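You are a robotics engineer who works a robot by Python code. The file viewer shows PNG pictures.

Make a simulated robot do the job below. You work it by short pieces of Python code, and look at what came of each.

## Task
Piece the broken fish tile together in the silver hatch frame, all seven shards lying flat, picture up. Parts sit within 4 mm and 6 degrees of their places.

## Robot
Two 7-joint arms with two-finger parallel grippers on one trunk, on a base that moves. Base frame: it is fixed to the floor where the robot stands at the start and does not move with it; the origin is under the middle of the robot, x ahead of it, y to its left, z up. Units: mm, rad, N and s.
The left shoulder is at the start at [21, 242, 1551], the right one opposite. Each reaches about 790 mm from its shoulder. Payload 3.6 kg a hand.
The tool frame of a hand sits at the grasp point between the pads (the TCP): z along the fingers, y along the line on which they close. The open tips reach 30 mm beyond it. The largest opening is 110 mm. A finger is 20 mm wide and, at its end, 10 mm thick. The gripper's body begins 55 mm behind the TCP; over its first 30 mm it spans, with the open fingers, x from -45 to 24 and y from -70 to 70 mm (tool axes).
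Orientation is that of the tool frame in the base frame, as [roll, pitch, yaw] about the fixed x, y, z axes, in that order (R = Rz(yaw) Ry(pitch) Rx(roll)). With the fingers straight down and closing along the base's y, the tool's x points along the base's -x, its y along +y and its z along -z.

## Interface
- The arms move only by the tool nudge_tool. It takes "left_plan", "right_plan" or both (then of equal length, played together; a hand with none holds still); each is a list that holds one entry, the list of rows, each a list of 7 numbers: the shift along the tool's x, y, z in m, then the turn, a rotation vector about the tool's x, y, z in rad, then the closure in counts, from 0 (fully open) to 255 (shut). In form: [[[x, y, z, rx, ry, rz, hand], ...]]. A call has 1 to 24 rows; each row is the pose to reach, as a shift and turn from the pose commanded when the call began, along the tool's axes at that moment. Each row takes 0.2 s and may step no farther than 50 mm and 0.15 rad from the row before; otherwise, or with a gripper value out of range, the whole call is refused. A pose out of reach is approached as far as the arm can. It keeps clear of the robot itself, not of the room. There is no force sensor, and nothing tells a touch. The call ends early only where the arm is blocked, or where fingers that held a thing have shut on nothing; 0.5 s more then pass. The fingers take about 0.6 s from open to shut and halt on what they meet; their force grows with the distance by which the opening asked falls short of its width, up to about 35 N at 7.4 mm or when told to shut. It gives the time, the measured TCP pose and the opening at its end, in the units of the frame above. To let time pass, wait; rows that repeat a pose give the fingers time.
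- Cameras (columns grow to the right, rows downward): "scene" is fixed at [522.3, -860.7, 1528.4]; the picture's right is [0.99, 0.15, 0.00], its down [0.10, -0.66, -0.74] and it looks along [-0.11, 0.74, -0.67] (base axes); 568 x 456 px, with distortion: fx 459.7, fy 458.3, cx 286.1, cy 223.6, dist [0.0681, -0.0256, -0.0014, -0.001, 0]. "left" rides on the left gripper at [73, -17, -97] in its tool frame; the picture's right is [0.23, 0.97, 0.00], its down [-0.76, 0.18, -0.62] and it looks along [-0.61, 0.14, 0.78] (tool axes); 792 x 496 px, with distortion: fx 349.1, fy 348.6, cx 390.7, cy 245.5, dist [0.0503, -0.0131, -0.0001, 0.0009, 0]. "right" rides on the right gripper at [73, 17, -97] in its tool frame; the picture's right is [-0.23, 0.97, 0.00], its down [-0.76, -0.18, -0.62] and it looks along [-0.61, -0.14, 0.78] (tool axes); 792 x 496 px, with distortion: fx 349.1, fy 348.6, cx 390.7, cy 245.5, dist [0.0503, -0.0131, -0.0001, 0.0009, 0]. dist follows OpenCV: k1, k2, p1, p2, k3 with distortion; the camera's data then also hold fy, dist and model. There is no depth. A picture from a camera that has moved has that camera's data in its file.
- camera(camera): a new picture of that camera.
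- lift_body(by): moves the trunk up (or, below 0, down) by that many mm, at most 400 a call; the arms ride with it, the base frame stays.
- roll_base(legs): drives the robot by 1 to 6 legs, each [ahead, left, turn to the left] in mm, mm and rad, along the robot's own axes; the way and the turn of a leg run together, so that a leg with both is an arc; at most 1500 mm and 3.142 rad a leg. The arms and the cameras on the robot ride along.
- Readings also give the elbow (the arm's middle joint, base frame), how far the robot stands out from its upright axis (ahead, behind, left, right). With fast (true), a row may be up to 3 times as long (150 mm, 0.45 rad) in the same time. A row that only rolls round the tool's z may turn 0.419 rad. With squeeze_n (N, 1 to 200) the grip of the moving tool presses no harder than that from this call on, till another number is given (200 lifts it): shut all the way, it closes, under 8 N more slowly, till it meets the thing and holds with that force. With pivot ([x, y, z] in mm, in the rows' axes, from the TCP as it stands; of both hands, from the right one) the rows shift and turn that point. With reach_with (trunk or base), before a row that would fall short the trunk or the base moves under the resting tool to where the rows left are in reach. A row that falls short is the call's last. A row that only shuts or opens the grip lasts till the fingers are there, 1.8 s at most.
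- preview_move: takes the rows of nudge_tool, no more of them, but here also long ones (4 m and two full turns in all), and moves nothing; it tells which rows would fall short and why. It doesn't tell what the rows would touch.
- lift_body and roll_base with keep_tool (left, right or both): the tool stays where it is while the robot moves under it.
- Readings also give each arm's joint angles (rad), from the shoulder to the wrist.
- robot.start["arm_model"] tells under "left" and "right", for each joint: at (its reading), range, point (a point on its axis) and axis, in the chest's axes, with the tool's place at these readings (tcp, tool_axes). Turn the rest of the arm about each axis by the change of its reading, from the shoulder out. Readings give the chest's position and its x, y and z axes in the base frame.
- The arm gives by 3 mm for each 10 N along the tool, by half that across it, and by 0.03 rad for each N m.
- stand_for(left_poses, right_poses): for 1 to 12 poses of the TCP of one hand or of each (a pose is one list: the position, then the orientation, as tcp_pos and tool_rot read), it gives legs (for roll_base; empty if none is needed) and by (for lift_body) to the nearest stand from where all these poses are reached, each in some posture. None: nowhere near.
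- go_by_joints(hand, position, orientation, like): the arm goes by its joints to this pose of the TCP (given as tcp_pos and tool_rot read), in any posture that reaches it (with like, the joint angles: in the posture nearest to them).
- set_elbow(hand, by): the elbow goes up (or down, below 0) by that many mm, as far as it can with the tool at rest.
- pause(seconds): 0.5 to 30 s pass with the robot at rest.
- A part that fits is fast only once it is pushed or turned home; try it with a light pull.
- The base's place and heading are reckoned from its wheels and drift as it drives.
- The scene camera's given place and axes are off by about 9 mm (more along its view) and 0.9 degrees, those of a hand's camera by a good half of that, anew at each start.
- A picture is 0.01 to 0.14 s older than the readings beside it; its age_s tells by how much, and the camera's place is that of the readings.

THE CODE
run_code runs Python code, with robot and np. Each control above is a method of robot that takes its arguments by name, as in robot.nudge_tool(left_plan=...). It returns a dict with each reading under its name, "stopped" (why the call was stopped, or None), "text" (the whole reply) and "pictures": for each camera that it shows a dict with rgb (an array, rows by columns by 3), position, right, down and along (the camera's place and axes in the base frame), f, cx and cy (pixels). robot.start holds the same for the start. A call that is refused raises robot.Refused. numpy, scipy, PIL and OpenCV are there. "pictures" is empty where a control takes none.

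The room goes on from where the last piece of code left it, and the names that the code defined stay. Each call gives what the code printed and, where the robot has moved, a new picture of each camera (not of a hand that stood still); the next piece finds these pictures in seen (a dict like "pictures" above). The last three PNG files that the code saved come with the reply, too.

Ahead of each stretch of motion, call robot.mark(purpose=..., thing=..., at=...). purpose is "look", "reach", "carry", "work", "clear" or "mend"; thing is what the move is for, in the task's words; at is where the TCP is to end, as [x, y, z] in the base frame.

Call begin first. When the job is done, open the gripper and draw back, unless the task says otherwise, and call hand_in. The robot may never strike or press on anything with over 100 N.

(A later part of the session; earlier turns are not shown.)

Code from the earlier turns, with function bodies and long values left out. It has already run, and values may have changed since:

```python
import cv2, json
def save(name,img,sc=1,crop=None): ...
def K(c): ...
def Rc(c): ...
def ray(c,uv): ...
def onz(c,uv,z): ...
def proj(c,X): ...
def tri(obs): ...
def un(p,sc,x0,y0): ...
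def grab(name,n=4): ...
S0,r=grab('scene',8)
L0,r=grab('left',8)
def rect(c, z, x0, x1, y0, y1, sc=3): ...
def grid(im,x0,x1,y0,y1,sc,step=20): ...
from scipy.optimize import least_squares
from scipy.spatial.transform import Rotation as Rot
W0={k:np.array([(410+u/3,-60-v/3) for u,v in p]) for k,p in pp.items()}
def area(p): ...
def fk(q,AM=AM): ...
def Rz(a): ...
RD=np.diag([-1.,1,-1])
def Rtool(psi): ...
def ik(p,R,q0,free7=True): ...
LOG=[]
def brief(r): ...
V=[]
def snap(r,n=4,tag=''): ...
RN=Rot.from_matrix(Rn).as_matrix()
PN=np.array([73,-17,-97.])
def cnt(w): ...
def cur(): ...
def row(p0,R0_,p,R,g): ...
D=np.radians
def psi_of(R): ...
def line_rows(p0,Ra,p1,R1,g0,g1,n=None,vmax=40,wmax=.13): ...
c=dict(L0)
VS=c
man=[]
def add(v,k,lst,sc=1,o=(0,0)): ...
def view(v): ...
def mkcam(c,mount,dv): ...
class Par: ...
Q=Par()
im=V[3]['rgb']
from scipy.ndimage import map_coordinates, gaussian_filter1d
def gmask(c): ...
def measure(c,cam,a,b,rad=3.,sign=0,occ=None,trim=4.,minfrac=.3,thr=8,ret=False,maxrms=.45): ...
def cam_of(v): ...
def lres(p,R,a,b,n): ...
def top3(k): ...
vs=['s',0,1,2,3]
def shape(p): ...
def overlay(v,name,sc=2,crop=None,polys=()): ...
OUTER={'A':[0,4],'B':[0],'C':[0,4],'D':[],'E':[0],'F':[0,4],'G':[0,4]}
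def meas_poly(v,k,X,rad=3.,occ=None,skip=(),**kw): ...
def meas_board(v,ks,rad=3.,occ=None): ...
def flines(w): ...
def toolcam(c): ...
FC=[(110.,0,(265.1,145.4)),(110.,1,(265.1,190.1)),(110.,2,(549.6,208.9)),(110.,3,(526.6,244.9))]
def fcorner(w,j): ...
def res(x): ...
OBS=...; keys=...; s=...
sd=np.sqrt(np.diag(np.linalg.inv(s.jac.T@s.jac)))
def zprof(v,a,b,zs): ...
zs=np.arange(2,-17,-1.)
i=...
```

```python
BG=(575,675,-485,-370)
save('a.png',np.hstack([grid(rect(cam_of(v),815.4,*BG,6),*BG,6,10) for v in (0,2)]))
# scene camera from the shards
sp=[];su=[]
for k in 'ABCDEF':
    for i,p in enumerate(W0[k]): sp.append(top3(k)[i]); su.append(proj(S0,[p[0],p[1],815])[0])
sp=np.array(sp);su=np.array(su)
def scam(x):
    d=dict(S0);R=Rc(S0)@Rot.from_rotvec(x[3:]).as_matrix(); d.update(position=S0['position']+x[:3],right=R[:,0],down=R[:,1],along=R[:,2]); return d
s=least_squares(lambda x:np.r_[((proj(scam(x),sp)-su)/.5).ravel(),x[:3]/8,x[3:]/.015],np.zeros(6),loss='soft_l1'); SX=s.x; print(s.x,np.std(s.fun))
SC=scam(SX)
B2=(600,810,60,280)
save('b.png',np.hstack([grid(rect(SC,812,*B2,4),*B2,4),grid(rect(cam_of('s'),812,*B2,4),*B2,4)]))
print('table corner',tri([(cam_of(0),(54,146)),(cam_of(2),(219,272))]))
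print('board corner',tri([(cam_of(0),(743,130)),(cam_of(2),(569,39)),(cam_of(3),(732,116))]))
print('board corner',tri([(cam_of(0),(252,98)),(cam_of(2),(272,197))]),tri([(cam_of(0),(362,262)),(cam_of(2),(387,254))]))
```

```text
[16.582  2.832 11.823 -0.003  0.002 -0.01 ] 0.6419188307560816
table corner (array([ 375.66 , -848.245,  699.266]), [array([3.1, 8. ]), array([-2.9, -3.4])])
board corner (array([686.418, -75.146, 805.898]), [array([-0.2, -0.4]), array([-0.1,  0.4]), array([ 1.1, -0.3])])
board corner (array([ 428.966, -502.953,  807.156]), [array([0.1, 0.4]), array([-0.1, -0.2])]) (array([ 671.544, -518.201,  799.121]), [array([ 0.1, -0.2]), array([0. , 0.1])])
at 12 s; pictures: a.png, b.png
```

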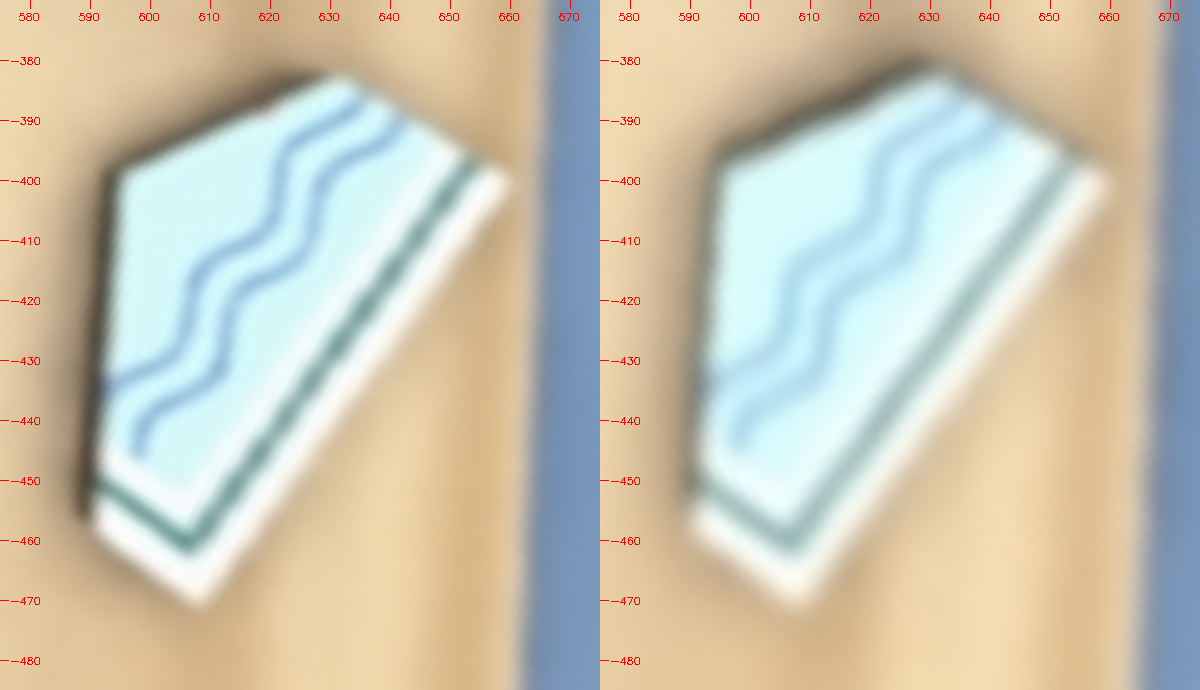

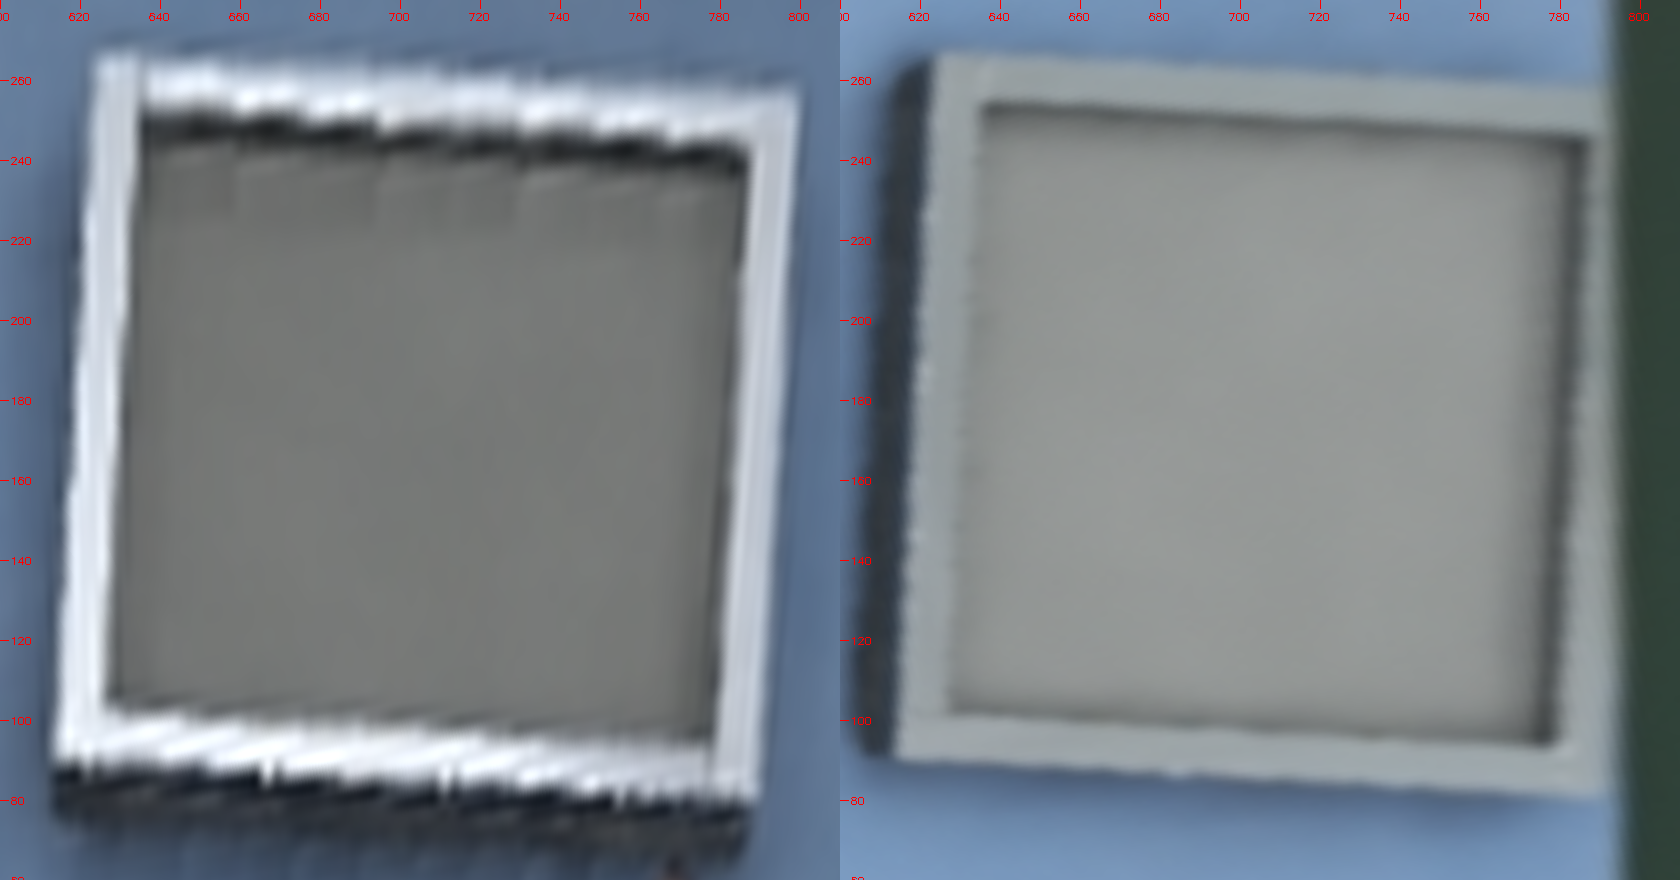

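```python
Q.d[('P','G')]=np.array([[608.2,-471.5],[660.1,-400.0],[631.4,-382.7],[595.4,-399.2],[590.8,-458.8]])
def centroid(p):
    q=np.roll(p,-1,0); cr=p[:,0]*q[:,1]-p[:,1]*q[:,0]; return ((p+q)*cr[:,None]).sum(0)/(3*cr.sum())
def grasp(P,ie,iv,shift=0.):
    a,b=P[ie],P[(ie+1)%len(P)]; e=(b-a)/np.linalg.norm(b-a); n=np.array([-e[1],e[0]])
    al=(P[iv]-a)@e; h=(P[iv]-a)@n
    return a+e*(al+shift)+n*h/2, np.arctan2(e[1],e[0]), h, (centroid(P)-a)@e-al
g,ps,h,co=grasp(Q.d[('P','A')],0,3,-1); print(g,np.degrees(ps),h,co)
def est(): c=cam_of(len(V)-1); return c['pt'],c['Rt']
p0,Ra=est()
rows=line_rows(p0,Ra,(*g,868),Rtool(ps),0,cnt(72),n=5)
print(robot.preview_move(left_plan=[rows])['text'])
robot.mark(purpose='reach',thing='bottom left corner shard',at=[float(g[0]),float(g[1]),841.4])
r=robot.nudge_tool(left_plan=[rows]); brief(r); LOG.append(r)
c=snap(r,6,'pre A'); Q.add(('dv',4),np.zeros(6),[.6,.6,.6,.002,.002,.002])
overlay(4,'a.png',3,(200,0,680,360),[top3(k) for k in W0])
```

```text
[ 493.233 -171.496] -72.33971109282398 56.66748076539988 -4.044637212426224
every row is in reach
stopped None | t 13.1 | tcp [492.1, -171.6, 866.7] [3.141, -0.001, 1.871] w 71.9 
 q [0.695, 1.182, -1.183, 2.325, 1.468, -1.703, 1.077] elbow [541.5, 107.7, 1119.6] base [86.7, -186.2, -0.713] chest [119.6, -217.4, 1232.2]
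view 4 pre A tcp from cam [ 492.2 -172.5  865.5] [  0.17   0.02 -72.82] read [ 492.1 -171.6  866.7] [  0.03   0.06 -72.8 ]
at 13 s; pictures: scene, left, a.png
```

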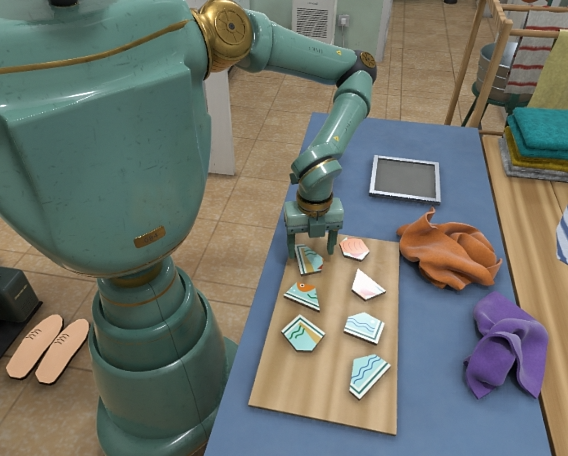

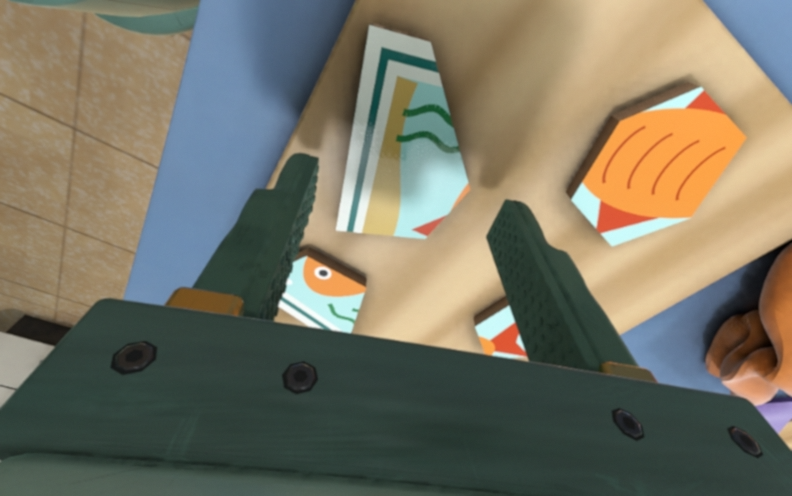

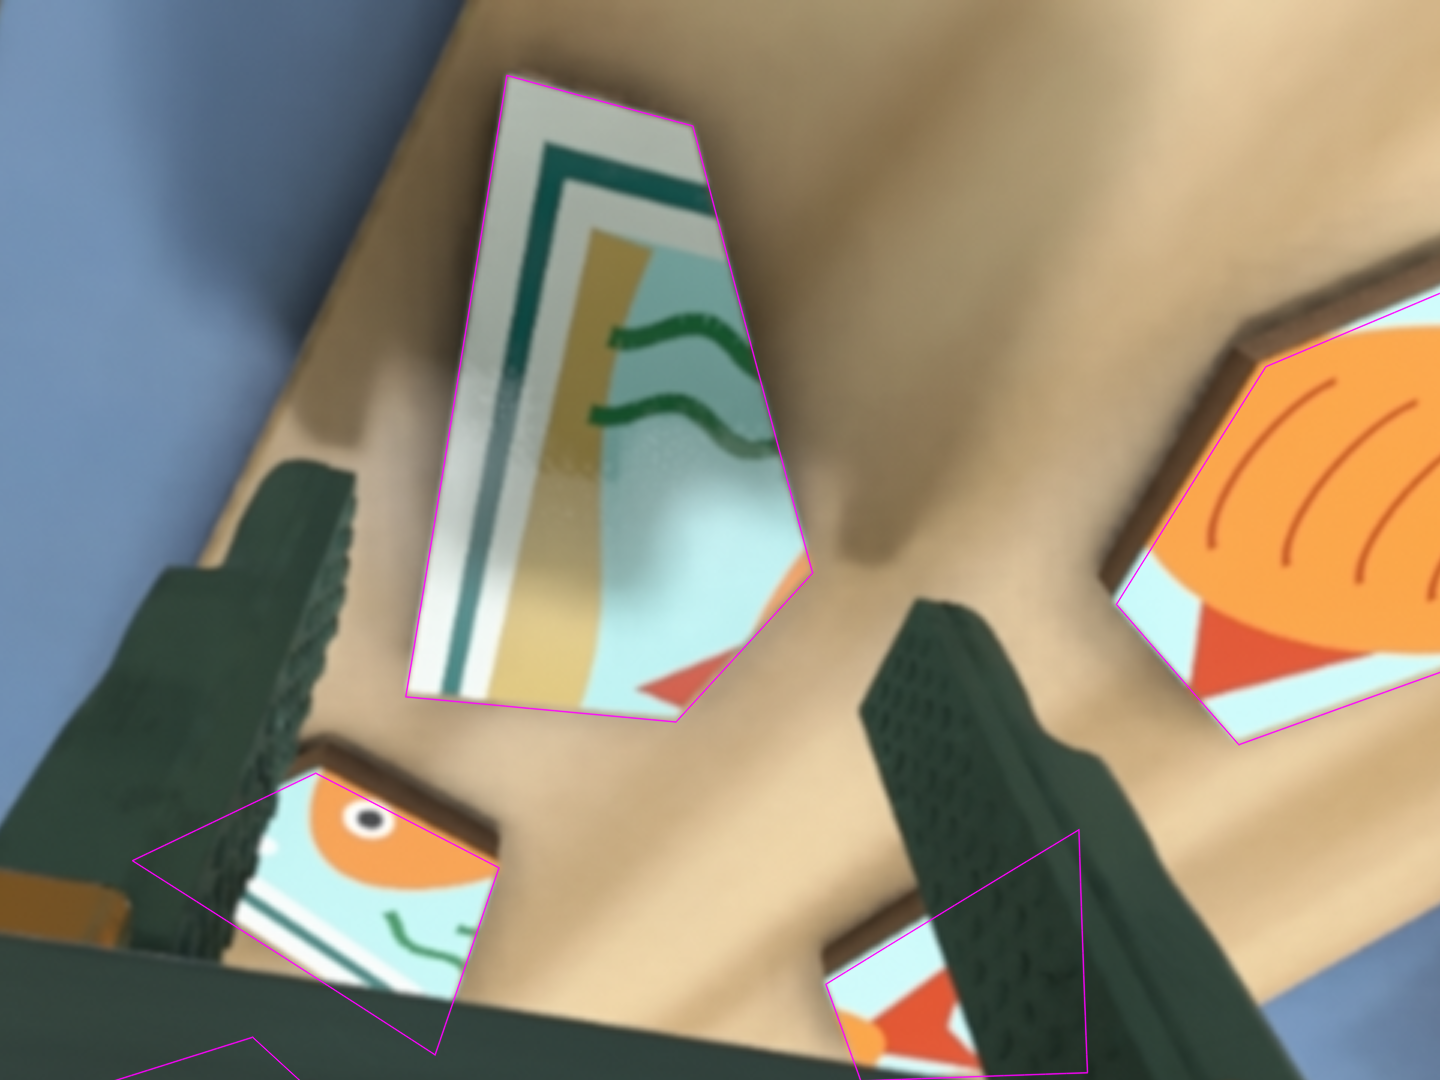

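```python
def fuse(c):
    if c.get('fused'): return
    R2=Rot.from_euler('xyz',c['rot']); c['pt']=(c['pt']+c['tcp'])/2
    c['Rt']=Rot.from_matrix([c['Rt'],R2.as_matrix()]).mean().as_matrix(); c['fused']=True
# better nominal mount from all readings
allv=[VS]+V
RN2=Rot.from_matrix([Rot.from_euler('xyz',c['rot']).as_matrix().T@Rc(c) for c in allv]).mean().as_matrix()
print(Rot.from_matrix(RN.T@RN2).as_rotvec(),RN2.T,np.mean([Rot.from_euler('xyz',c['rot']).as_matrix().T@(c['position']-c['tcp']) for c in allv],0))
Q.d['mount'][3:]=Rot.from_matrix(RN2.T@RN@Rot.from_rotvec(Q.d['mount'][3:]).as_matrix()).as_rotvec(); RN=RN2
for c in allv:
    c['Rt']=Rot.from_matrix(Rc(c)@RN.T).as_matrix(); c['pt']=c['position']-c['Rt']@PN; fuse(c)
for v in range(5): Q.sig[('dv',v)]=np.array([.45,.45,.45,.0012,.0012,.0012])
def meas_fing(c):
    c2=dict(c); c2['gm']=np.zeros(c['rgb'].shape[:2],np.uint8); tc=toolcam(c2); out=[]
    for j,Ln in enumerate(flines(c['w'])):
        m=measure(c2,tc,Ln[0],Ln[1],2.5,trim=3.5,thr=4)
        if m: m.update(w=c['w'],j=j); out.append(m); print(j,round(m['off'],2),len(m['E']),end=' | ')
    print(); return out
FOBS=meas_fing(VS)+meas_fing(V[0])+meas_fing(V[3])+meas_fing(V[4])
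def fplot(c,box,sc=8):
    tc=toolcam(c); im=cv2.resize(c['rgb'],None,fx=sc,fy=sc,interpolation=cv2.INTER_CUBIC)
    for Ln in flines(c['w']):
        u=(proj(tc,Ln)+.5)*sc-.5; cv2.line(im,tuple(np.round(u[0]).astype(int)),tuple(np.round(u[1]).astype(int)),(255,0,0),1)
    return im[box[1]*sc:box[3]*sc,box[0]*sc:box[2]*sc]
save('a.png',np.vstack([np.hstack([fplot(V[4],(270,145,350,225)),fplot(V[4],(470,190,550,270))]),np.hstack([fplot(V[0],(215,135,295,215)),fplot(V[0],(510,200,590,280))])]))
```

```text
[0.    0.    0.001] [[ 0.227  0.974  0.   ]
 [-0.761  0.178 -0.623]
 [-0.607  0.141  0.782]] [ 72.21  -17.151 -97.558]
0 0.16 18 | 1 0.51 17 | 2 -0.14 21 | 3 0.32 29 | 4 0.33 5 | 
0 0.05 18 | 1 0.5 17 | 2 -0.28 20 | 3 0.34 26 | 4 0.38 5 | 
0 0.12 18 | 1 0.39 17 | 3 0.26 29 | 4 0.33 5 | 
0 0.25 16 | 1 -0.21 16 | 2 -0.04 15 | 3 -0.28 27 | 4 0.22 5 |
at 13 s; pictures: a.png
```

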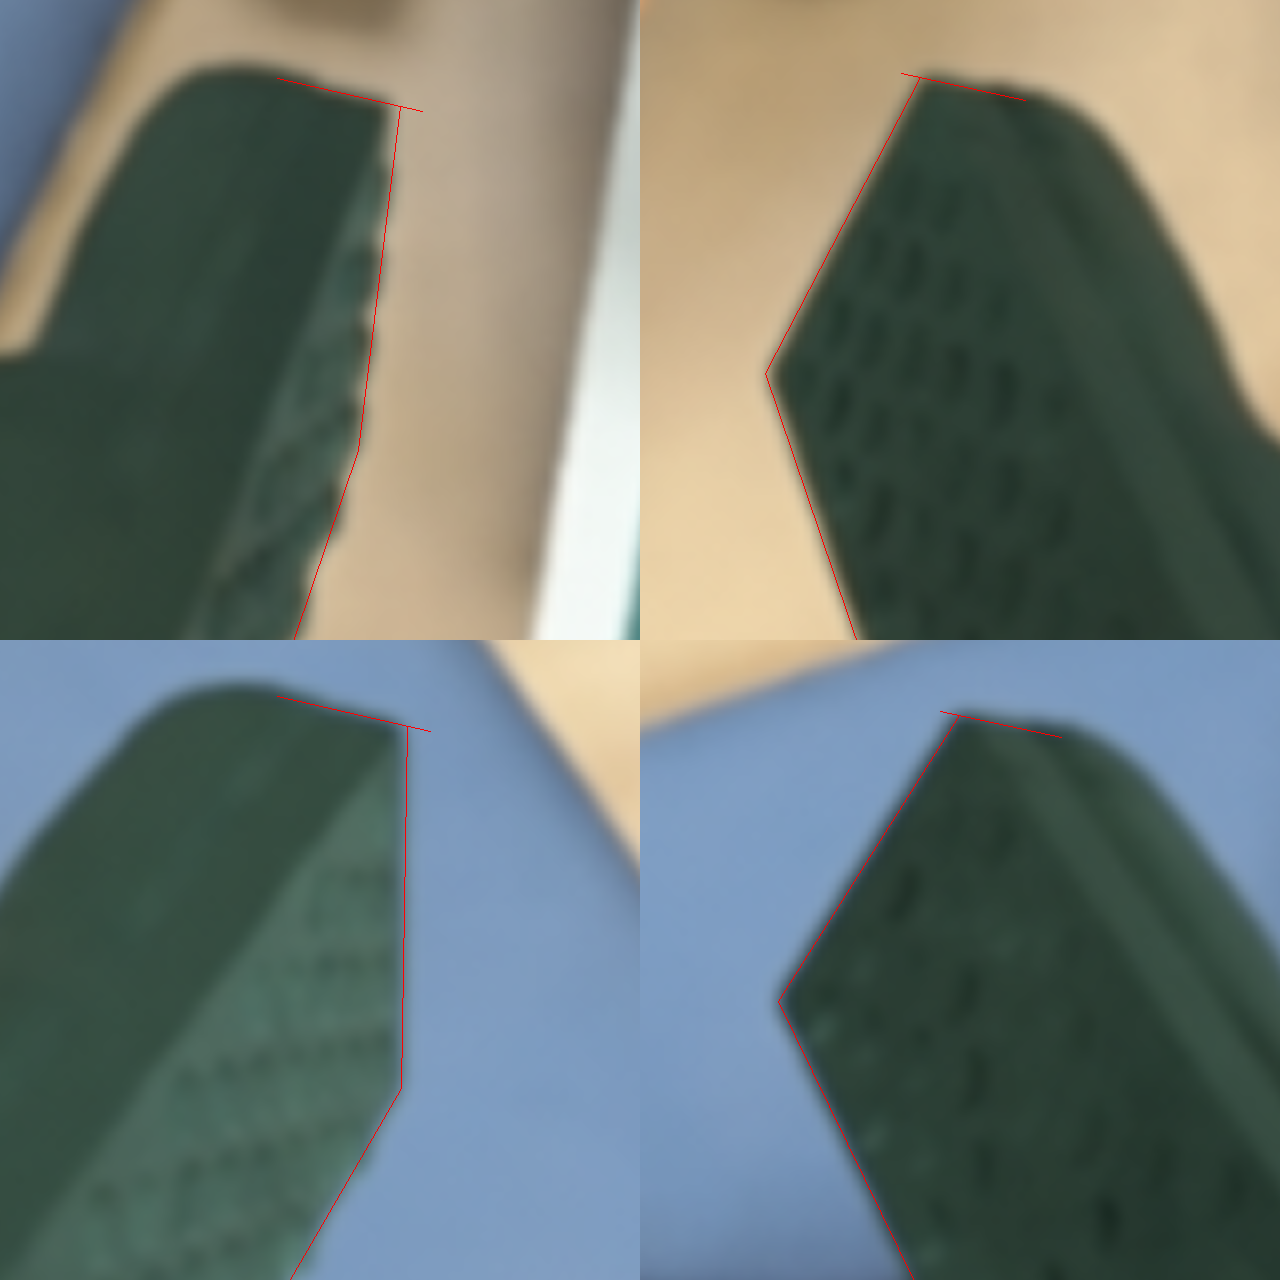

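```python
import time
Q.sig['fing']=np.array([.7,.8]); Q.mu['fing']=np.array([9.5,.4])
def R2(a): return np.array([[np.cos(a),-np.sin(a)],[np.sin(a),np.cos(a)]])
REF={k:centroid(Q.d[('P',k)]) for k in W0}
def local(k): return Q.d[('P',k)]-REF[k]
SQ=np.array([[-1,-1],[1,-1],[1,1],[-1,1.]])
def framepts(half,z):
    F=Q.d['F']; return np.c_[SQ*half@R2(F[2]).T+F[:2],np.full(4,z)]
def model(kind,k):
    if kind=='top': return top3(k)
    if kind=='fin': return framepts(Q.d['Fs'][0]/2,Q.d['F'][3])
    if kind=='fout': return framepts(Q.d['Fs'][1]/2,Q.d['F'][3])
    if kind=='placed':
        x=Q.d[('L',k)]; P=local(k[0])@R2(x[2]).T+x[:2]; return np.c_[P,np.full(len(P),Q.d['ZP'][0])]
    if kind=='held':
        x=Q.d[('H',k)]; P=local(k[0]); return np.c_[P,np.zeros(len(P))]@(RD@Rot.from_rotvec([x[3],x[4],0]).as_matrix()@Rz(x[5])).T+x[:3]
def ba(keys,obs,fobs=(),nfev=25,verbose=True):
    vs=sorted({o['v'] for o in obs},key=str); ms=list({(o['kind'],o['k']) for o in obs})
    Nn=np.array([o['n'] for o in obs]); sg=np.array([o['sig'] for o in obs]); bs=np.array([o.get('bs',1.) for o in obs])
    def f(x):
        Q.unpack(x,keys); m=Q.d['mount']; Rm=RN@Rot.from_rotvec(m[3:]).as_matrix(); pm=PN+m[:3]
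        dR=Rot.from_rotvec([Q.d[('dv',v)][3:] for v in vs]).as_matrix(); cp={}
        for v,d_ in zip(vs,dR):
            c=view(v); Rt=d_@c['Rt']; cp[v]=(c['pt']+Q.d[('dv',v)][:3]+Rt@pm,Rt@Rm)
        X={m_:model(*m_) for m_ in ms}
        A=[];B_=[];Pc=[];Rs=[]
        for o in obs:
            x_=X[(o['kind'],o['k'])]; A.append(x_[o['i']]);B_.append(x_[(o['i']+1)%len(x_)])
            p,R=(pm,Rm) if o['kind']=='held' else cp[o['v']]; Pc.append(p);Rs.append(R)
        Pc=np.array(Pc); l=np.einsum('ni,nij->nj',np.cross(np.array(A)-Pc,np.array(B_)-Pc),np.array(Rs))
        rr=np.einsum('nkj,nj->nk',Nn,l)/np.hypot(l[:,0],l[:,1])[:,None]*349-Q.d['bias'][0]*bs[:,None]
        out=[(rr/sg[:,None]).ravel(),Q.prior(keys)]
        for o in fobs:
            Ln=flines(o['w'])[o['j']]; out.append(lres(pm,Rm,Ln[0],Ln[1],o['n'])/[.3,.2,.6,.25,.4,.4][o['j']])
        f.rr=rr; return np.concatenate(out)
    t=time.time(); s=least_squares(f,Q.pack(keys),loss='soft_l1',f_scale=1.5,x_scale='jac',max_nfev=nfev); f(s.x)
    for o,r_ in zip(obs,f.rr): o['res']=r_
    sd=np.sqrt(np.abs(np.diag(np.linalg.pinv(s.jac.T@s.jac,rcond=1e-15,hermitian=True)))); i=0
    if verbose:
        print('n',len(obs),'rms px',np.sqrt(np.mean(f.rr**2)).round(3),'bad',[(o['v'],o['k'],o['i'],o['res'].round(1).tolist()) for o in obs if np.abs(o['res']).max()>.9])
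        for k in keys:
            n=Q.d[k].size
            if k[0]!='P' and (verbose==2 or k[0]!='dv' or k[1]==len(V)-1): print(' ',k,Q.d[k].round(4).tolist(),'sd',sd[i:i+n].round(3))
            i+=n
    return s
vs=['s',0,1,2,3,4]
for it in range(2):
    OBS=sum([meas_board(v,W0) for v in vs],[])
    s=ba(list(Q.d),OBS,FOBS,verbose=2*it)
for k in W0: print(k,*shape(Q.d[('P',k)]))
def showest():
    p,R=est(); print('est',p.round(2),Rot.from_matrix(R@RD.T).as_euler('zyx',degrees=True).round(2)); return p,R
showest()
print(grasp(Q.d[('P','A')],0,3,-1))
zs=np.arange(1,-15,-.5); print(zs)
for v,k,i in [(4,'B',2),(4,'D',0),(4,'D',1)]:
    X=top3(k); print(k,zprof(v,X[i],X[(i+1)%len(X)],zs).round())
overlay(4,'a.png',8,(550,60,720,200),[top3('D'),top3('D')-[0,0,10]])
```

```text
n 142 rms px 0.123 bad [('s', 'A', 2, [-0.1, -1.6])]
  mount [-3.647, -6.3038, 6.4102, -0.0004, 0.0002, -0.0106] sd [0.23  0.195 0.357 0.001 0.001 0.001]
  ('dv', 0) [0.5182, 0.0721, -0.4809, -0.0001, -0.0004, -0.0011] sd [0.383 0.312 0.339 0.001 0.001 0.001]
  ('dv', 1) [-0.4529, 0.0922, 0.2976, 0.0002, 0.0004, -0.0004] sd [0.377 0.313 0.327 0.001 0.001 0.001]
  ('dv', 2) [-0.0822, 0.0001, 0.1757, -0.0004, -0.0002, -0.0] sd [0.375 0.371 0.384 0.001 0.001 0.001]
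  ('dv', 3) [0.1899, -0.0363, -0.3441, -0.0002, 0.0004, 0.0011] sd [0.283 0.271 0.286 0.001 0.001 0.001]
  ('dv', 's') [-7.5636, 7.356, 0.1785, 0.0006, 0.0004, 0.0148] sd [0.904 0.826 0.527 0.001 0.001 0.001]
  ZT [815.728] sd [0.575]
  bias [0.1892] sd [0.055]
  fing [9.614, 0.8269] sd [0.101 0.149]
  ('dv', 4) [-0.1283, -0.1471, 0.1619, 0.0, 0.0009, 0.0004] sd [0.289 0.289 0.344 0.001 0.001 0.001]
A [88.6 44.9 34.2 62.2 21.8] [ 90.   83.4 117.3 125.2 124.2]
B [80.  61.7 38.8 43.3] [ 80.   55.9 111.5 112.5]
C [52.1 49.8 26.8 45.4 63.1] [ 90.  102.4 126.  124.5  97.1]
D [26.5 36.5 39.7 33.4 38.8 34.2] [118.7 128.3 122.2 105.7 123.  122. ]
E [78.1 59.  36.6 49.5] [ 77.7  58.4 118.7 105.3]
F [49.3 43.5 34.1 33.1 64.1] [ 89.9 100.4 124.7 129.9  95.1]
G [95.4 33.5 39.7 62.4 20.4] [ 76.   85.2 124.1 119.  135.8]
est [ 491.99 -172.22  866.29] [-72.77  -0.01   0.05]
(array([ 492.713, -170.833]), np.float64(-1.2622989804258995), np.float64(56.685610623965346), np.float64(-4.131802266227716))
[  1.    0.5   0.   -0.5  -1.   -1.5  -2.   -2.5  -3.   -3.5  -4.   -4.5  -5.   -5.5  -6.   -6.5  -7.   -7.5  -8.   -8.5  -9.   -9.5 -10.  -10.5 -11.  -11.5
 -12.  -12.5 -13.  -13.5 -14.  -14.5]
B [172. 154. 130. 104.  84.  72.  68.  66.  65.  63.  61.  59.  57.  56.  54.  54.  55.  59.  63.  69.  74.  80.  88.  98. 109. 119. 128. 135. 140. 144. 147.
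 150.]
D [220. 203. 172. 139. 114. 101.  97.  96.  94.  92.  91.  89.  87.  86.  83.  81.  77.  75.  74.  75.  78.  81.  86.  91.  97. 105. 114. 124. 133. 140. 146.
 150.]
D [161. 147. 122.  96.  77.  69.  68.  67.  66.  64.  62.  61.  59.  57.  57.  60.  66.  74.  83.  90.  98. 105. 112. 119. 124. 130. 134. 138. 142. 144. 147.
 149.]
at 13 s; pictures: a.png
```

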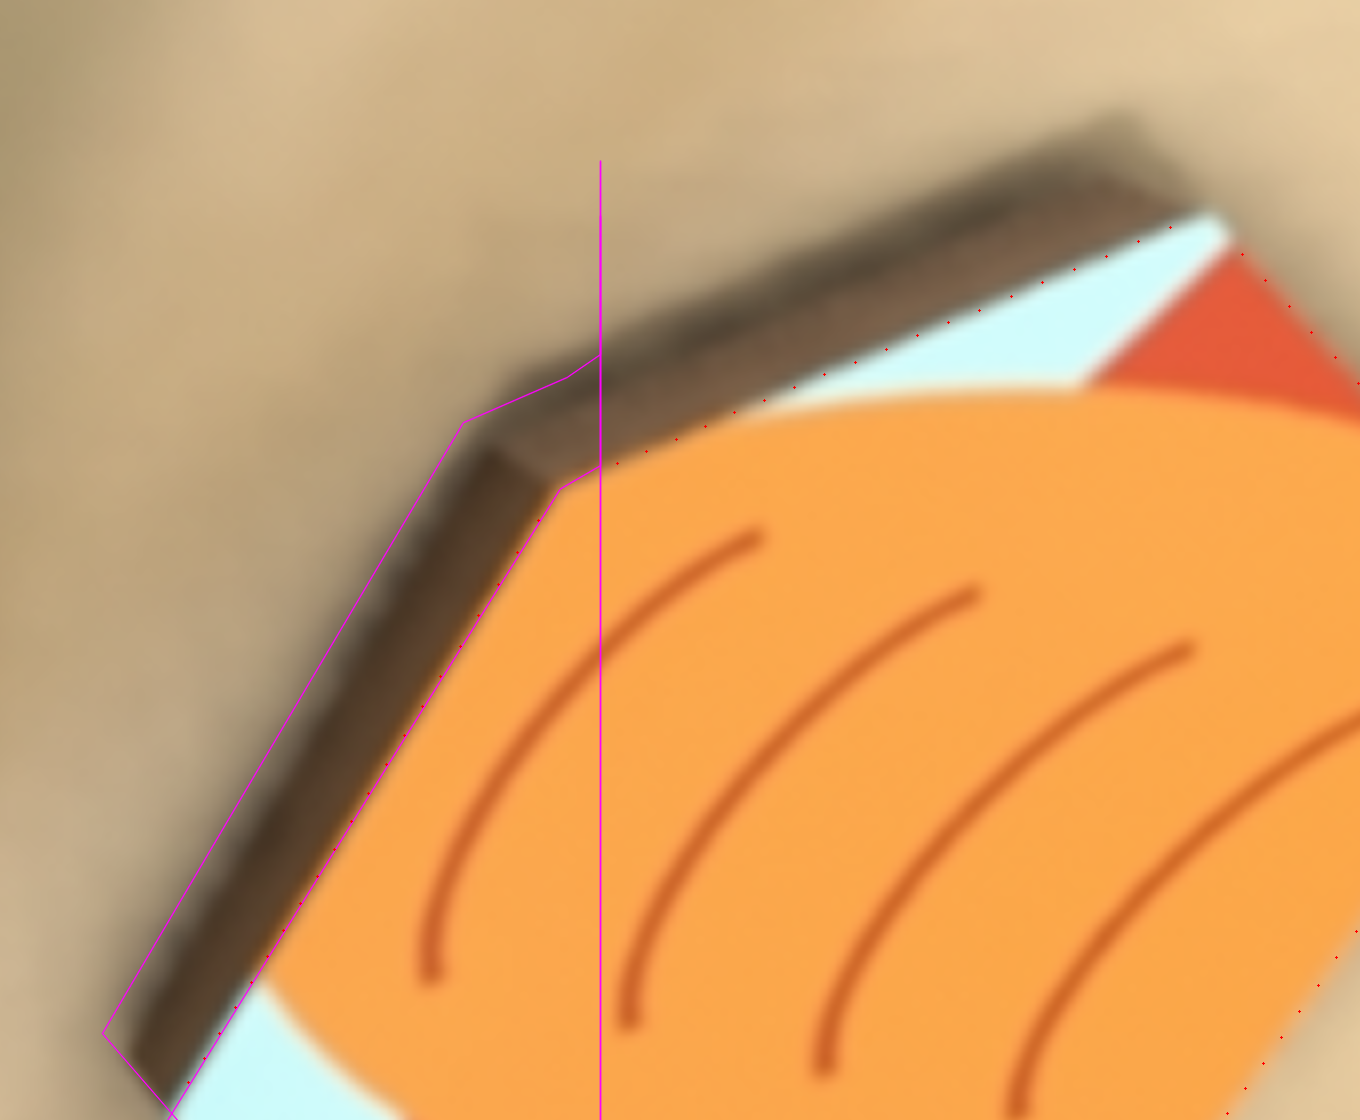

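```python
def zprofc(cam,a,b,zs,lo=.25,hi=.75):
    im=cam['rgb'].astype(float); out=[]
    for z in zs:
        X=a+(b-a)*np.linspace(lo,hi,60)[:,None]+[0,0,z]; u=proj(cam,X); out.append([map_coordinates(im[...,j],[u[:,1],u[:,0]],order=1).mean() for j in range(3)])
    return np.array(out)
zs=np.arange(-3,-12,-.5); print(zs)
for v,k,i in [(4,'B',2),(4,'D',0),(4,'D',1)]:
    X=top3(k); p=zprofc(cam_of(v),X[i],X[(i+1)%len(X)],zs); print(k,(p[:,0]/p[:,1]).round(2))
Q.d[('P','G')]=np.array([[608.2,-471.5],[660.1,-400.0],[631.4,-382.7],[595.4,-399.2],[590.8,-458.8]]); Q.mu[('P','G')]=Q.d[('P','G')].copy()
Q.add('F',[707,174,D(-3.4),811.],[20,20,.1,10]); Q.add('Fs',[153.5,177.5],[5,5])
def meas_frame(v,rad=3.,occ=None,skip=()):
    cam=cam_of(v); out=[]
    for kind in ('fin','fout'):
        X=model(kind,None)
        for i in range(4):
            if (kind,i) in skip: continue
            m=measure(view(v),cam,X[i],X[(i+1)%4],rad,1 if kind=='fin' else 0,occ,thr=3)
            if m: m.update(v=v,k=None,i=i,kind=kind,bs=0.); out.append(m)
    return out
fo=meas_frame('s'); print([(o['kind'],o['i'],round(o['off'],1)) for o in fo])
Q.sig['F'][3]=.01; ba(['F','Fs'],fo); Q.sig['F'][3]=10
zs=np.arange(4,-15,-1.); print(zs)
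Xi=model('fin',None);Xo=model('fout',None)
for nm,cam,a,b in [('L far inner',cam_of('s'),Xi[1],Xi[2]),('L near outer',cam_of('s'),Xo[3],Xo[0]),('S far inner',SC,Xi[2],Xi[3]),('S near outer',SC,Xo[0],Xo[1])]:
    print(nm,zprofc(cam,a,b,zs)[:,1].round())
```

```text
[ -3.   -3.5  -4.   -4.5  -5.   -5.5  -6.   -6.5  -7.   -7.5  -8.   -8.5  -9.   -9.5 -10.  -10.5 -11.  -11.5]
B [1.34 1.33 1.32 1.32 1.31 1.31 1.3  1.29 1.26 1.23 1.2  1.18 1.17 1.16 1.16 1.15 1.15 1.15]
D [1.27 1.27 1.27 1.27 1.27 1.26 1.25 1.24 1.23 1.21 1.2  1.19 1.18 1.17 1.17 1.17 1.16 1.16]
D [1.36 1.35 1.35 1.35 1.35 1.34 1.32 1.29 1.24 1.2  1.17 1.15 1.14 1.14 1.14 1.14 1.14 1.13]
[('fin', 0, -0.4), ('fin', 2, 1.2), ('fin', 3, -0.3), ('fout', 0, -0.9), ('fout', 2, 0.8), ('fout', 3, -0.2)]
n 6 rms px 0.106 bad []
  F [707.863, 175.3065, -0.0545, 811.0] sd [0.217 0.109 0.002 0.01 ]
  Fs [154.7502, 177.8941] sd [0.282 0.276]
[  4.   3.   2.   1.   0.  -1.  -2.  -3.  -4.  -5.  -6.  -7.  -8.  -9. -10. -11. -12. -13. -14.]
L far inner [145. 145. 142. 132. 119. 104.  93.  89.  93. 102. 111. 118. 124. 128. 131. 134. 138. 141. 144.]
L near outer [157. 153. 146. 132. 115.  96.  80.  68.  62.  59.  58.  57.  56.  56.  57.  59.  63.  67.  73.]
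S far inner [206. 214. 215. 208. 189. 159. 123.  91.  69.  63.  70.  81.  94. 102. 107. 109. 110. 110. 111.]
S near outer [234. 231. 219. 191. 151. 108.  75.  55.  48.  49.  52.  54.  54.  53.  53.  55.  58.  62.  66.]
at 13 s; pictures: none, as the robot has not moved
```

```python
ONBOARD=list('ABCDEFG'); PLACED=[]; HELD=None
def overlay(v,name,sc=2,crop=None,polys=(),tpolys=()):
    im=cv2.resize(view(v)['rgb'],None,fx=sc,fy=sc,interpolation=cv2.INTER_CUBIC); cam=cam_of(v)
    for cm,ps_,col in ((cam,polys,(255,0,255)),(toolcam(view(v)),tpolys,(255,255,0))):
      for X in ps_:
        Xd=np.concatenate([np.linspace(X[i],X[(i+1)%len(X)],12) for i in range(len(X))]); q=(Xd-cm['position'])@Rc(cm)
        ok=(q[:,2]>10)&(np.hypot(q[:,0],q[:,1])<1.6*q[:,2]); U=np.round(((proj(cm,Xd)+.5)*sc-.5)*16)
        for j in range(len(U)-1):
            if ok[j] and ok[j+1]: cv2.line(im,tuple(U[j].astype(int)),tuple(U[j+1].astype(int)),col,1,cv2.LINE_AA,4)
    for o in OBS:
        if o['v']==v:
            for e in o['E'][::2]: cv2.circle(im,tuple(np.round((e+.5)*sc-.5).astype(int)),1,(255,0,0),-1)
    if crop: im=im[crop[1]*sc:crop[3]*sc,crop[0]*sc:crop[2]*sc]
    save(name,im)
def newview(r,tag,n=5):
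    c=snap(r,n,tag); fuse(c); v=len(V)-1; Q.add(('dv',v),np.zeros(6),[.5,.5,.5,.0012,.0012,.0012]); return v
def go(rows,tag,**kw):
    r=robot.nudge_tool(left_plan=[rows],**kw); brief(r); LOG.append(r)
    extra=[l for l in r['text'].split('\n') if not l.startswith(('clock','left_','right_','trunk travel','robot x','stands out','chest'))]
    if extra: print('!!',extra)
    return newview(r,tag)
def loc_board(v,ks,occ=None):
    global OBS
    for it in range(2):
        ob=meas_board(v,ks,4. if it==0 else 2.5,occ); ba([('dv',v)],ob,verbose=it)
    OBS=[o for o in OBS if not(o['v']==v and o['kind']=='top')]+ob
g,ps,h,co=grasp(Q.d[('P','A')],0,3,-1)
p0,Ra=est(); tgt=np.r_[g,Q.d['ZT'][0]+30-3.7]; print(tgt,np.degrees(ps))
v=go(line_rows(p0,Ra,tgt,Rtool(ps),0,cnt(66),n=3),'at A')
loc_board(v,'ABDE'); showest()
```

```text
[ 492.713 -170.833  842.028] -72.32440406207095
stopped None | t 14.0 | tcp [492.0, -169.8, 844.1] [-3.142, -0.001, 1.879] w 66.0 
 q [0.649, 1.155, -1.197, 2.267, 1.389, -1.646, 1.045] elbow [534.9, 103.2, 1107.0] base [86.7, -186.2, -0.713] chest [119.7, -217.4, 1232.2]
!! ["left joints allow a turn about the tool's z of: [4.014, -1.92]"]
view 5 at A tcp from cam [ 492.6 -170.7  843.1] [  0.02   0.   -72.22] read [ 492.  -169.8  844.1] [  0.02   0.06 -72.34]
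n 12 rms px 0.076 bad []
  ('dv', 5) [0.6039, -0.8079, -1.251, 0.0005, 0.0003, 0.0003] sd [0.036 0.032 0.059 0.001 0.001 0.   ]
est [ 492.91 -171.06  842.35] [-72.26   0.01   0.06]
at 14 s; pictures: scene, left
```

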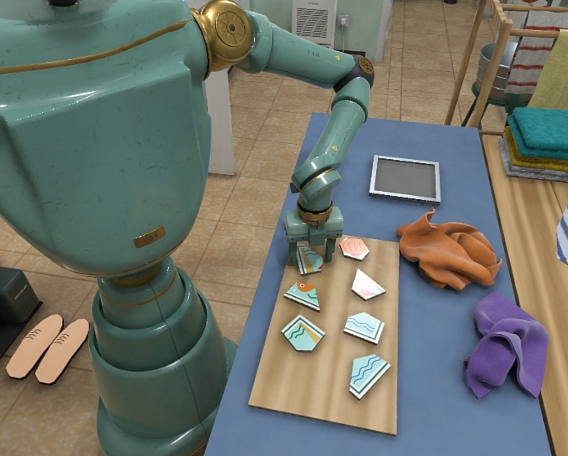

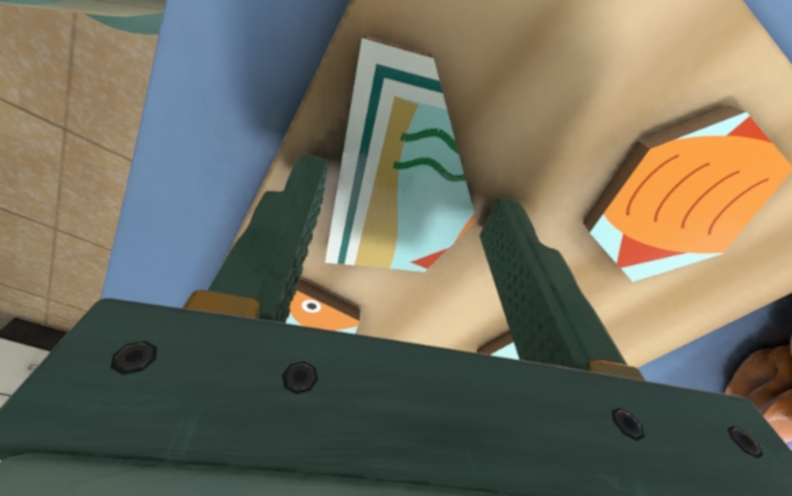

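```python
v=go([[0,0,0.0005,0,0,0,255]],'grip A',squeeze_n=12)
def init_held(k,v):
    c=cam_of(v); p=c['Rt'].T@(np.r_[REF[k],Q.d['ZT'][0]]-c['pt'])
    Q.add(('H',k),np.r_[p,0,0,-psi_of(c['Rt'])],[5,5,5,.1,.1,.2])
def fit_held(k,v,rads=(5,2.5)):
    global OBS
    c=view(v)
    for it,rad in enumerate(rads):
        cm=cam_of(v); X=model('held',k)@cm['Rt'].T+cm['pt']
        ob=meas_poly(v,k[0],X,rad,kind='held')
        for o in ob: o['k']=k
        ba([('H',k)],ob,verbose=it==len(rads)-1)
    OBS=[o for o in OBS if not(o['v']==v and o['kind']=='held')]+ob
    x=Q.d[('H',k)]; print('edges',[o['i'] for o in ob],'depth',round(30-x[2],2),'tilt',np.degrees(x[3:5]).round(2),'yaw',np.degrees(x[5]).round(2)); print(model('held',k).round(2).tolist())
loc_board(v,'BDE'); showest(); init_held('A',v); fit_held('A',v)
overlay(v,'a.png',4,(280,20,560,300),tpolys=[model('held','A')])
```

```text
stopped None | t 15.2 | tcp [493.6, -169.8, 842.1] [-3.141, 0.004, 1.885] w 56.1 
 q [0.646, 1.161, -1.194, 2.267, 1.381, -1.632, 1.042] elbow [537.8, 107.2, 1107.2] base [86.7, -186.2, -0.713] chest [119.4, -217.3, 1232.2]
!! ["left joints allow a turn about the tool's z of: [4.014, -1.92]"]
view 6 grip A tcp from cam [ 494.7 -171.3  842.8] [ -0.02  -0.31 -71.76] read [ 493.6 -169.8  842.1] [ -0.03  -0.23 -72.  ]
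n 7 rms px 0.059 bad []
  ('dv', 6) [-0.6388, 0.1254, -0.8067, 0.0001, 0.0003, -0.0001] sd [0.107 0.102 0.088 0.001 0.001 0.001]
est [ 493.52 -170.43  841.64] [-71.89  -0.04  -0.26]
n 5 rms px 0.065 bad []
  ('H', 'A') [2.862, -5.2873, 25.9188, -0.0014, 0.0053, 1.2604] sd [0.063 0.056 0.236 0.004 0.004 0.002]
edges [0, 1, 2, 3, 4] depth 4.08 tilt [-0.08  0.31] yaw 72.22
[[51.12, -28.2, 25.63], [-37.49, -28.37, 26.1], [-32.4, 16.28, 26.14], [-0.46, 28.39, 25.98], [51.06, -6.4, 25.66]]
at 15 s; pictures: scene, left, a.png
```

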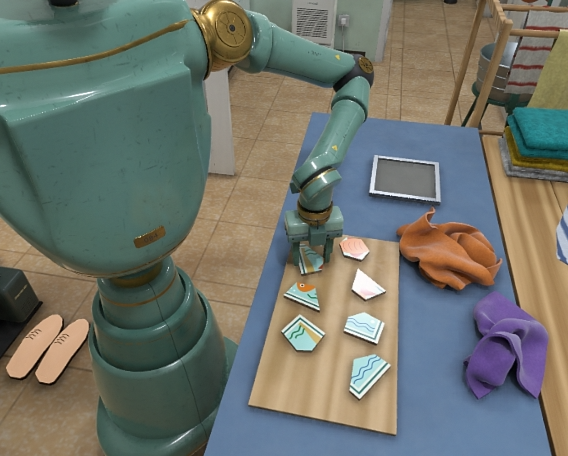

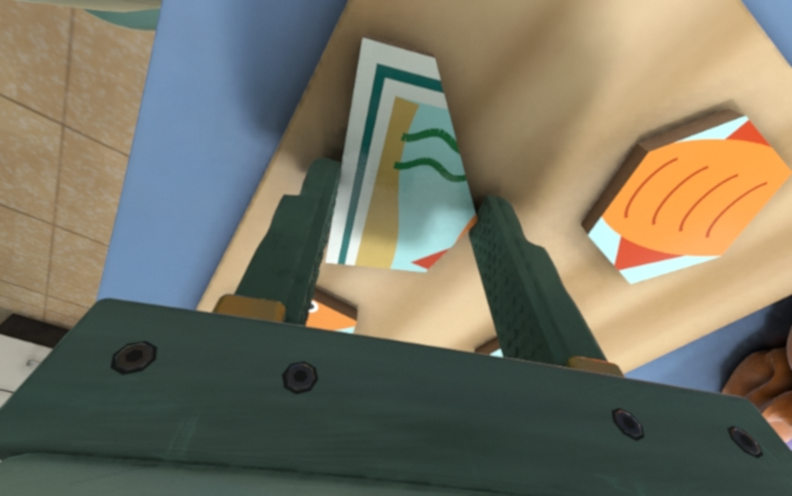

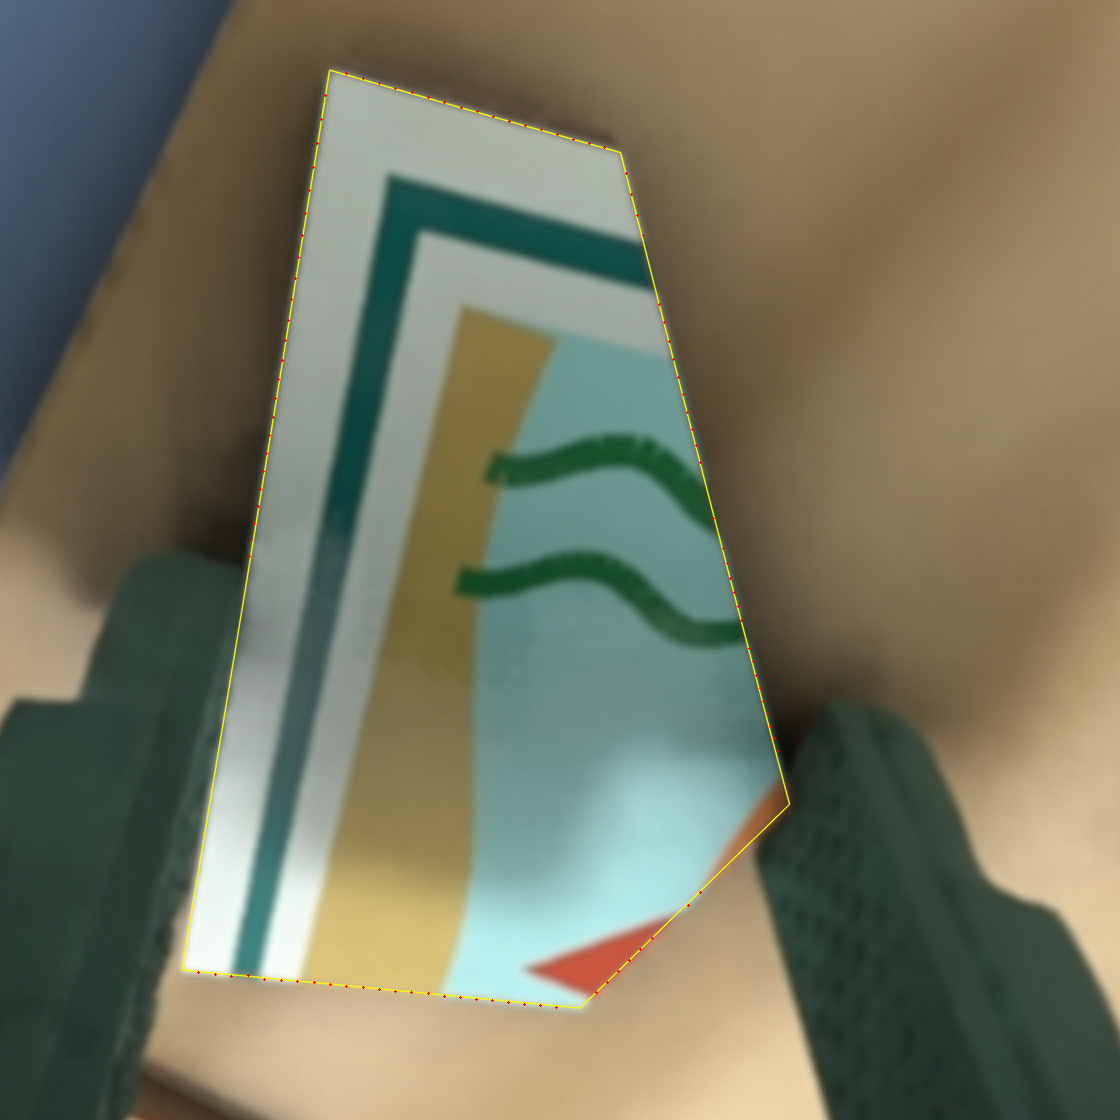

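```python
ONBOARD.remove('A')
ADJ=[('A',1,'C',3),('A',2,'D',5),('A',3,'B',1),('B',2,'D',4),('B',3,'F',1),('F',2,'D',3),('F',3,'G',1),('G',2,'D',2),('G',3,'E',1),('E',2,'D',1),('E',3,'C',1),('C',2,'D',0)]
WALL=[('A',0,(-1,0)),('A',4,(0,1)),('B',0,(0,1)),('F',0,(0,1)),('F',4,(1,0)),('G',0,(1,0)),('G',4,(0,-1)),('E',0,(0,-1)),('C',0,(0,-1)),('C',4,(-1,0))]
def edge(P,i): return P[i],P[(i+1)%len(P)]
def gaps(P,i,Pn,j):
    a,b=edge(P,i); e=(b-a)/np.linalg.norm(b-a); n=np.array([e[1],-e[0]]); return np.array([(q-a)@n for q in edge(Pn,j)])
def pose2(k,x): return local(k)@R2(x[2]).T+x[:2]
LAY0={'A':(-53,28,D(-18)),'B':(-8,54,D(-161)),'C':(-48,-43,D(124)),'D':(0,0,D(100)),'E':(10,-54,D(-138)),'F':(50,43,D(106)),'G':(55,-32,D(36))}
def assemble():
    ks='ABCDEFG'
    def f(x):
        Ps={k:pose2(k,x[3*i:3*i+3]) for i,k in enumerate(ks)}
        return np.concatenate([gaps(Ps[a],i,Ps[b],j)-x[-2] for a,i,b,j in ADJ]+[np.array(edge(Ps[k],i))@n-x[-1]/2 for k,i,n in WALL])
    s=least_squares(f,np.r_[np.ravel([LAY0[k] for k in ks]),1,152],loss='soft_l1',f_scale=.2)
    print('gap',s.x[-2].round(2),'tile',s.x[-1].round(2),'rms',s.fun.std().round(2),'max',np.abs(s.fun).max().round(2))
    return {k:s.x[3*i:3*i+3] for i,k in enumerate(ks)}
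LAY=assemble(); print({k:(x[:2].round(1).tolist(),np.degrees(x[2]).round(1)) for k,x in LAY.items()})
def toworld(x): F=Q.d['F']; return np.r_[R2(F[2])@x[:2]+F[:2],x[2]+F[2]]
def tool_for(k,xw,ztop,level=True):
    h=Q.d[('H',k)]
    Rh=RD@Rot.from_rotvec([h[3],h[4],0] if level else [0,0,0]).as_matrix()@Rz(h[5]); Rt=Rz(xw[2])@Rh.T
    return np.r_[xw[:2],ztop]-Rt@h[:3],Rt
def sm(t): t=np.clip(t,0,1); return 3*t*t-2*t**3
def arc_rows(p0,Ra,p1,R1,dpsi,zc,g,n=None,g0=None,lead=.1,tail=.05,vmax=42,wmax=.14):
    # up, across and down in one flowing curve; dpsi = turn about the vertical (rad), picks the way round
    a0=psi_of(Ra); d=(psi_of(R1)-a0-dpsi+np.pi)%(2*np.pi)-np.pi+dpsi
    rest=Rot.from_matrix((Rz(d)@Ra).T@R1).as_rotvec(); p1=np.array(p1,float)
    for n in ([n] if n else range(8,49)):
        t=np.arange(n+1)/n; u=np.clip((t-lead)/(1-lead-tail),0,1); s=.45*u+.55*sm(u)
        P=np.c_[p0[:2]+(p1[:2]-p0[:2])*s[:,None],p0[2]+(zc-p0[2])*sm(t/.3)+(p1[2]-zc)*sm((t-.68)/.32)]
        Rs=[Rz(d*k)@Ra@Rot.from_rotvec(rest*k).as_matrix() for k in s]
        if np.linalg.norm(np.diff(P,axis=0),axis=1).max()<vmax and np.abs(np.diff(s)*d).max()<wmax: break
    return [row(p0,Ra,P[i],Rs[i],g if (g0 is None or t[i]>.2) else g0) for i in range(1,n+1)]
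print('cloth tip',tri([(SC,(435,209)),(cam_of(2),(609,1))]),tri([(SC,(400,238)),(cam_of(2),(545,95))]))
p0,Ra=est(); p1,R1=tool_for('A',toworld(LAY['A']),813.5+35,level=False); print(p1,np.degrees(psi_of(R1)))
rows=arc_rows(p0,Ra,p1,R1,D(-21),905,255); print(len(rows),robot.preview_move(left_plan=[rows])['text'])
robot.mark(purpose='carry',thing='bottom left corner shard',at=[float(p1[0]),float(p1[1]),841.])
v=go(rows,'A over frame')
fit_held('A',v)
overlay(v,'a.png',2,None,[model('fin',None),model('fout',None)],[model('held','A')])
```

```text
gap 0.67 tile 152.82 rms 0.1 max 0.27
{'A': ([-53.4, 28.1], np.float64(-17.6)), 'B': ([-9.7, 55.8], np.float64(-161.0)), 'C': ([-47.7, -42.5], np.float64(123.9)), 'D': ([5.8, 1.9], np.float64(-646.5)), 'E': ([10.4, -54.4], np.float64(-138.4)), 'F': ([50.9, 45.2], np.float64(106.5)), 'G': ([56.0, -30.2], np.float64(36.0))}
cloth tip (array([721.176, -21.831, 847.033]), [array([-17.8,   5.6]), array([31.7, 15.9])]) (array([ 675.886, -136.407,  874.992]), [array([ 0.7, -0.2]), array([-1.1, -0.5])])
[661.246 203.166 874.419] -92.96919926675757
15 every row is in reach
stopped None | t 18.7 | tcp [661.9, 202.9, 874.4] [-3.137, -0.001, 1.52] w 56.1 
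 q [0.749, 1.855, -1.578, 1.522, 2.203, -0.82, -1.227] elbow [470.0, 209.4, 1277.0] base [86.6, -186.2, -0.713] chest [120.2, -215.6, 1231.2]
!! ["left joints allow a turn about the tool's z of: [1.92, -4.712]"]
view 7 A over frame tcp from cam [662.8 202.3 875.8] [ -0.21   0.18 -92.92] read [661.9 202.9 874.4] [ -0.26   0.06 -92.91]
n 5 rms px 0.245 bad []
  ('H', 'A') [3.418, -5.4843, 27.3442, 0.0166, -0.0524, 1.2609] sd [0.055 0.065 0.249 0.007 0.005 0.002]
edges [0, 1, 2, 3, 4] depth 2.66 tilt [ 0.95 -3.  ] yaw 72.24
[[51.59, -28.4, 30.25], [-36.9, -28.56, 25.61], [-31.78, 16.08, 25.14], [0.13, 28.19, 26.61], [51.55, -6.6, 29.89]]
at 19 s; pictures: scene, left, a.png
```

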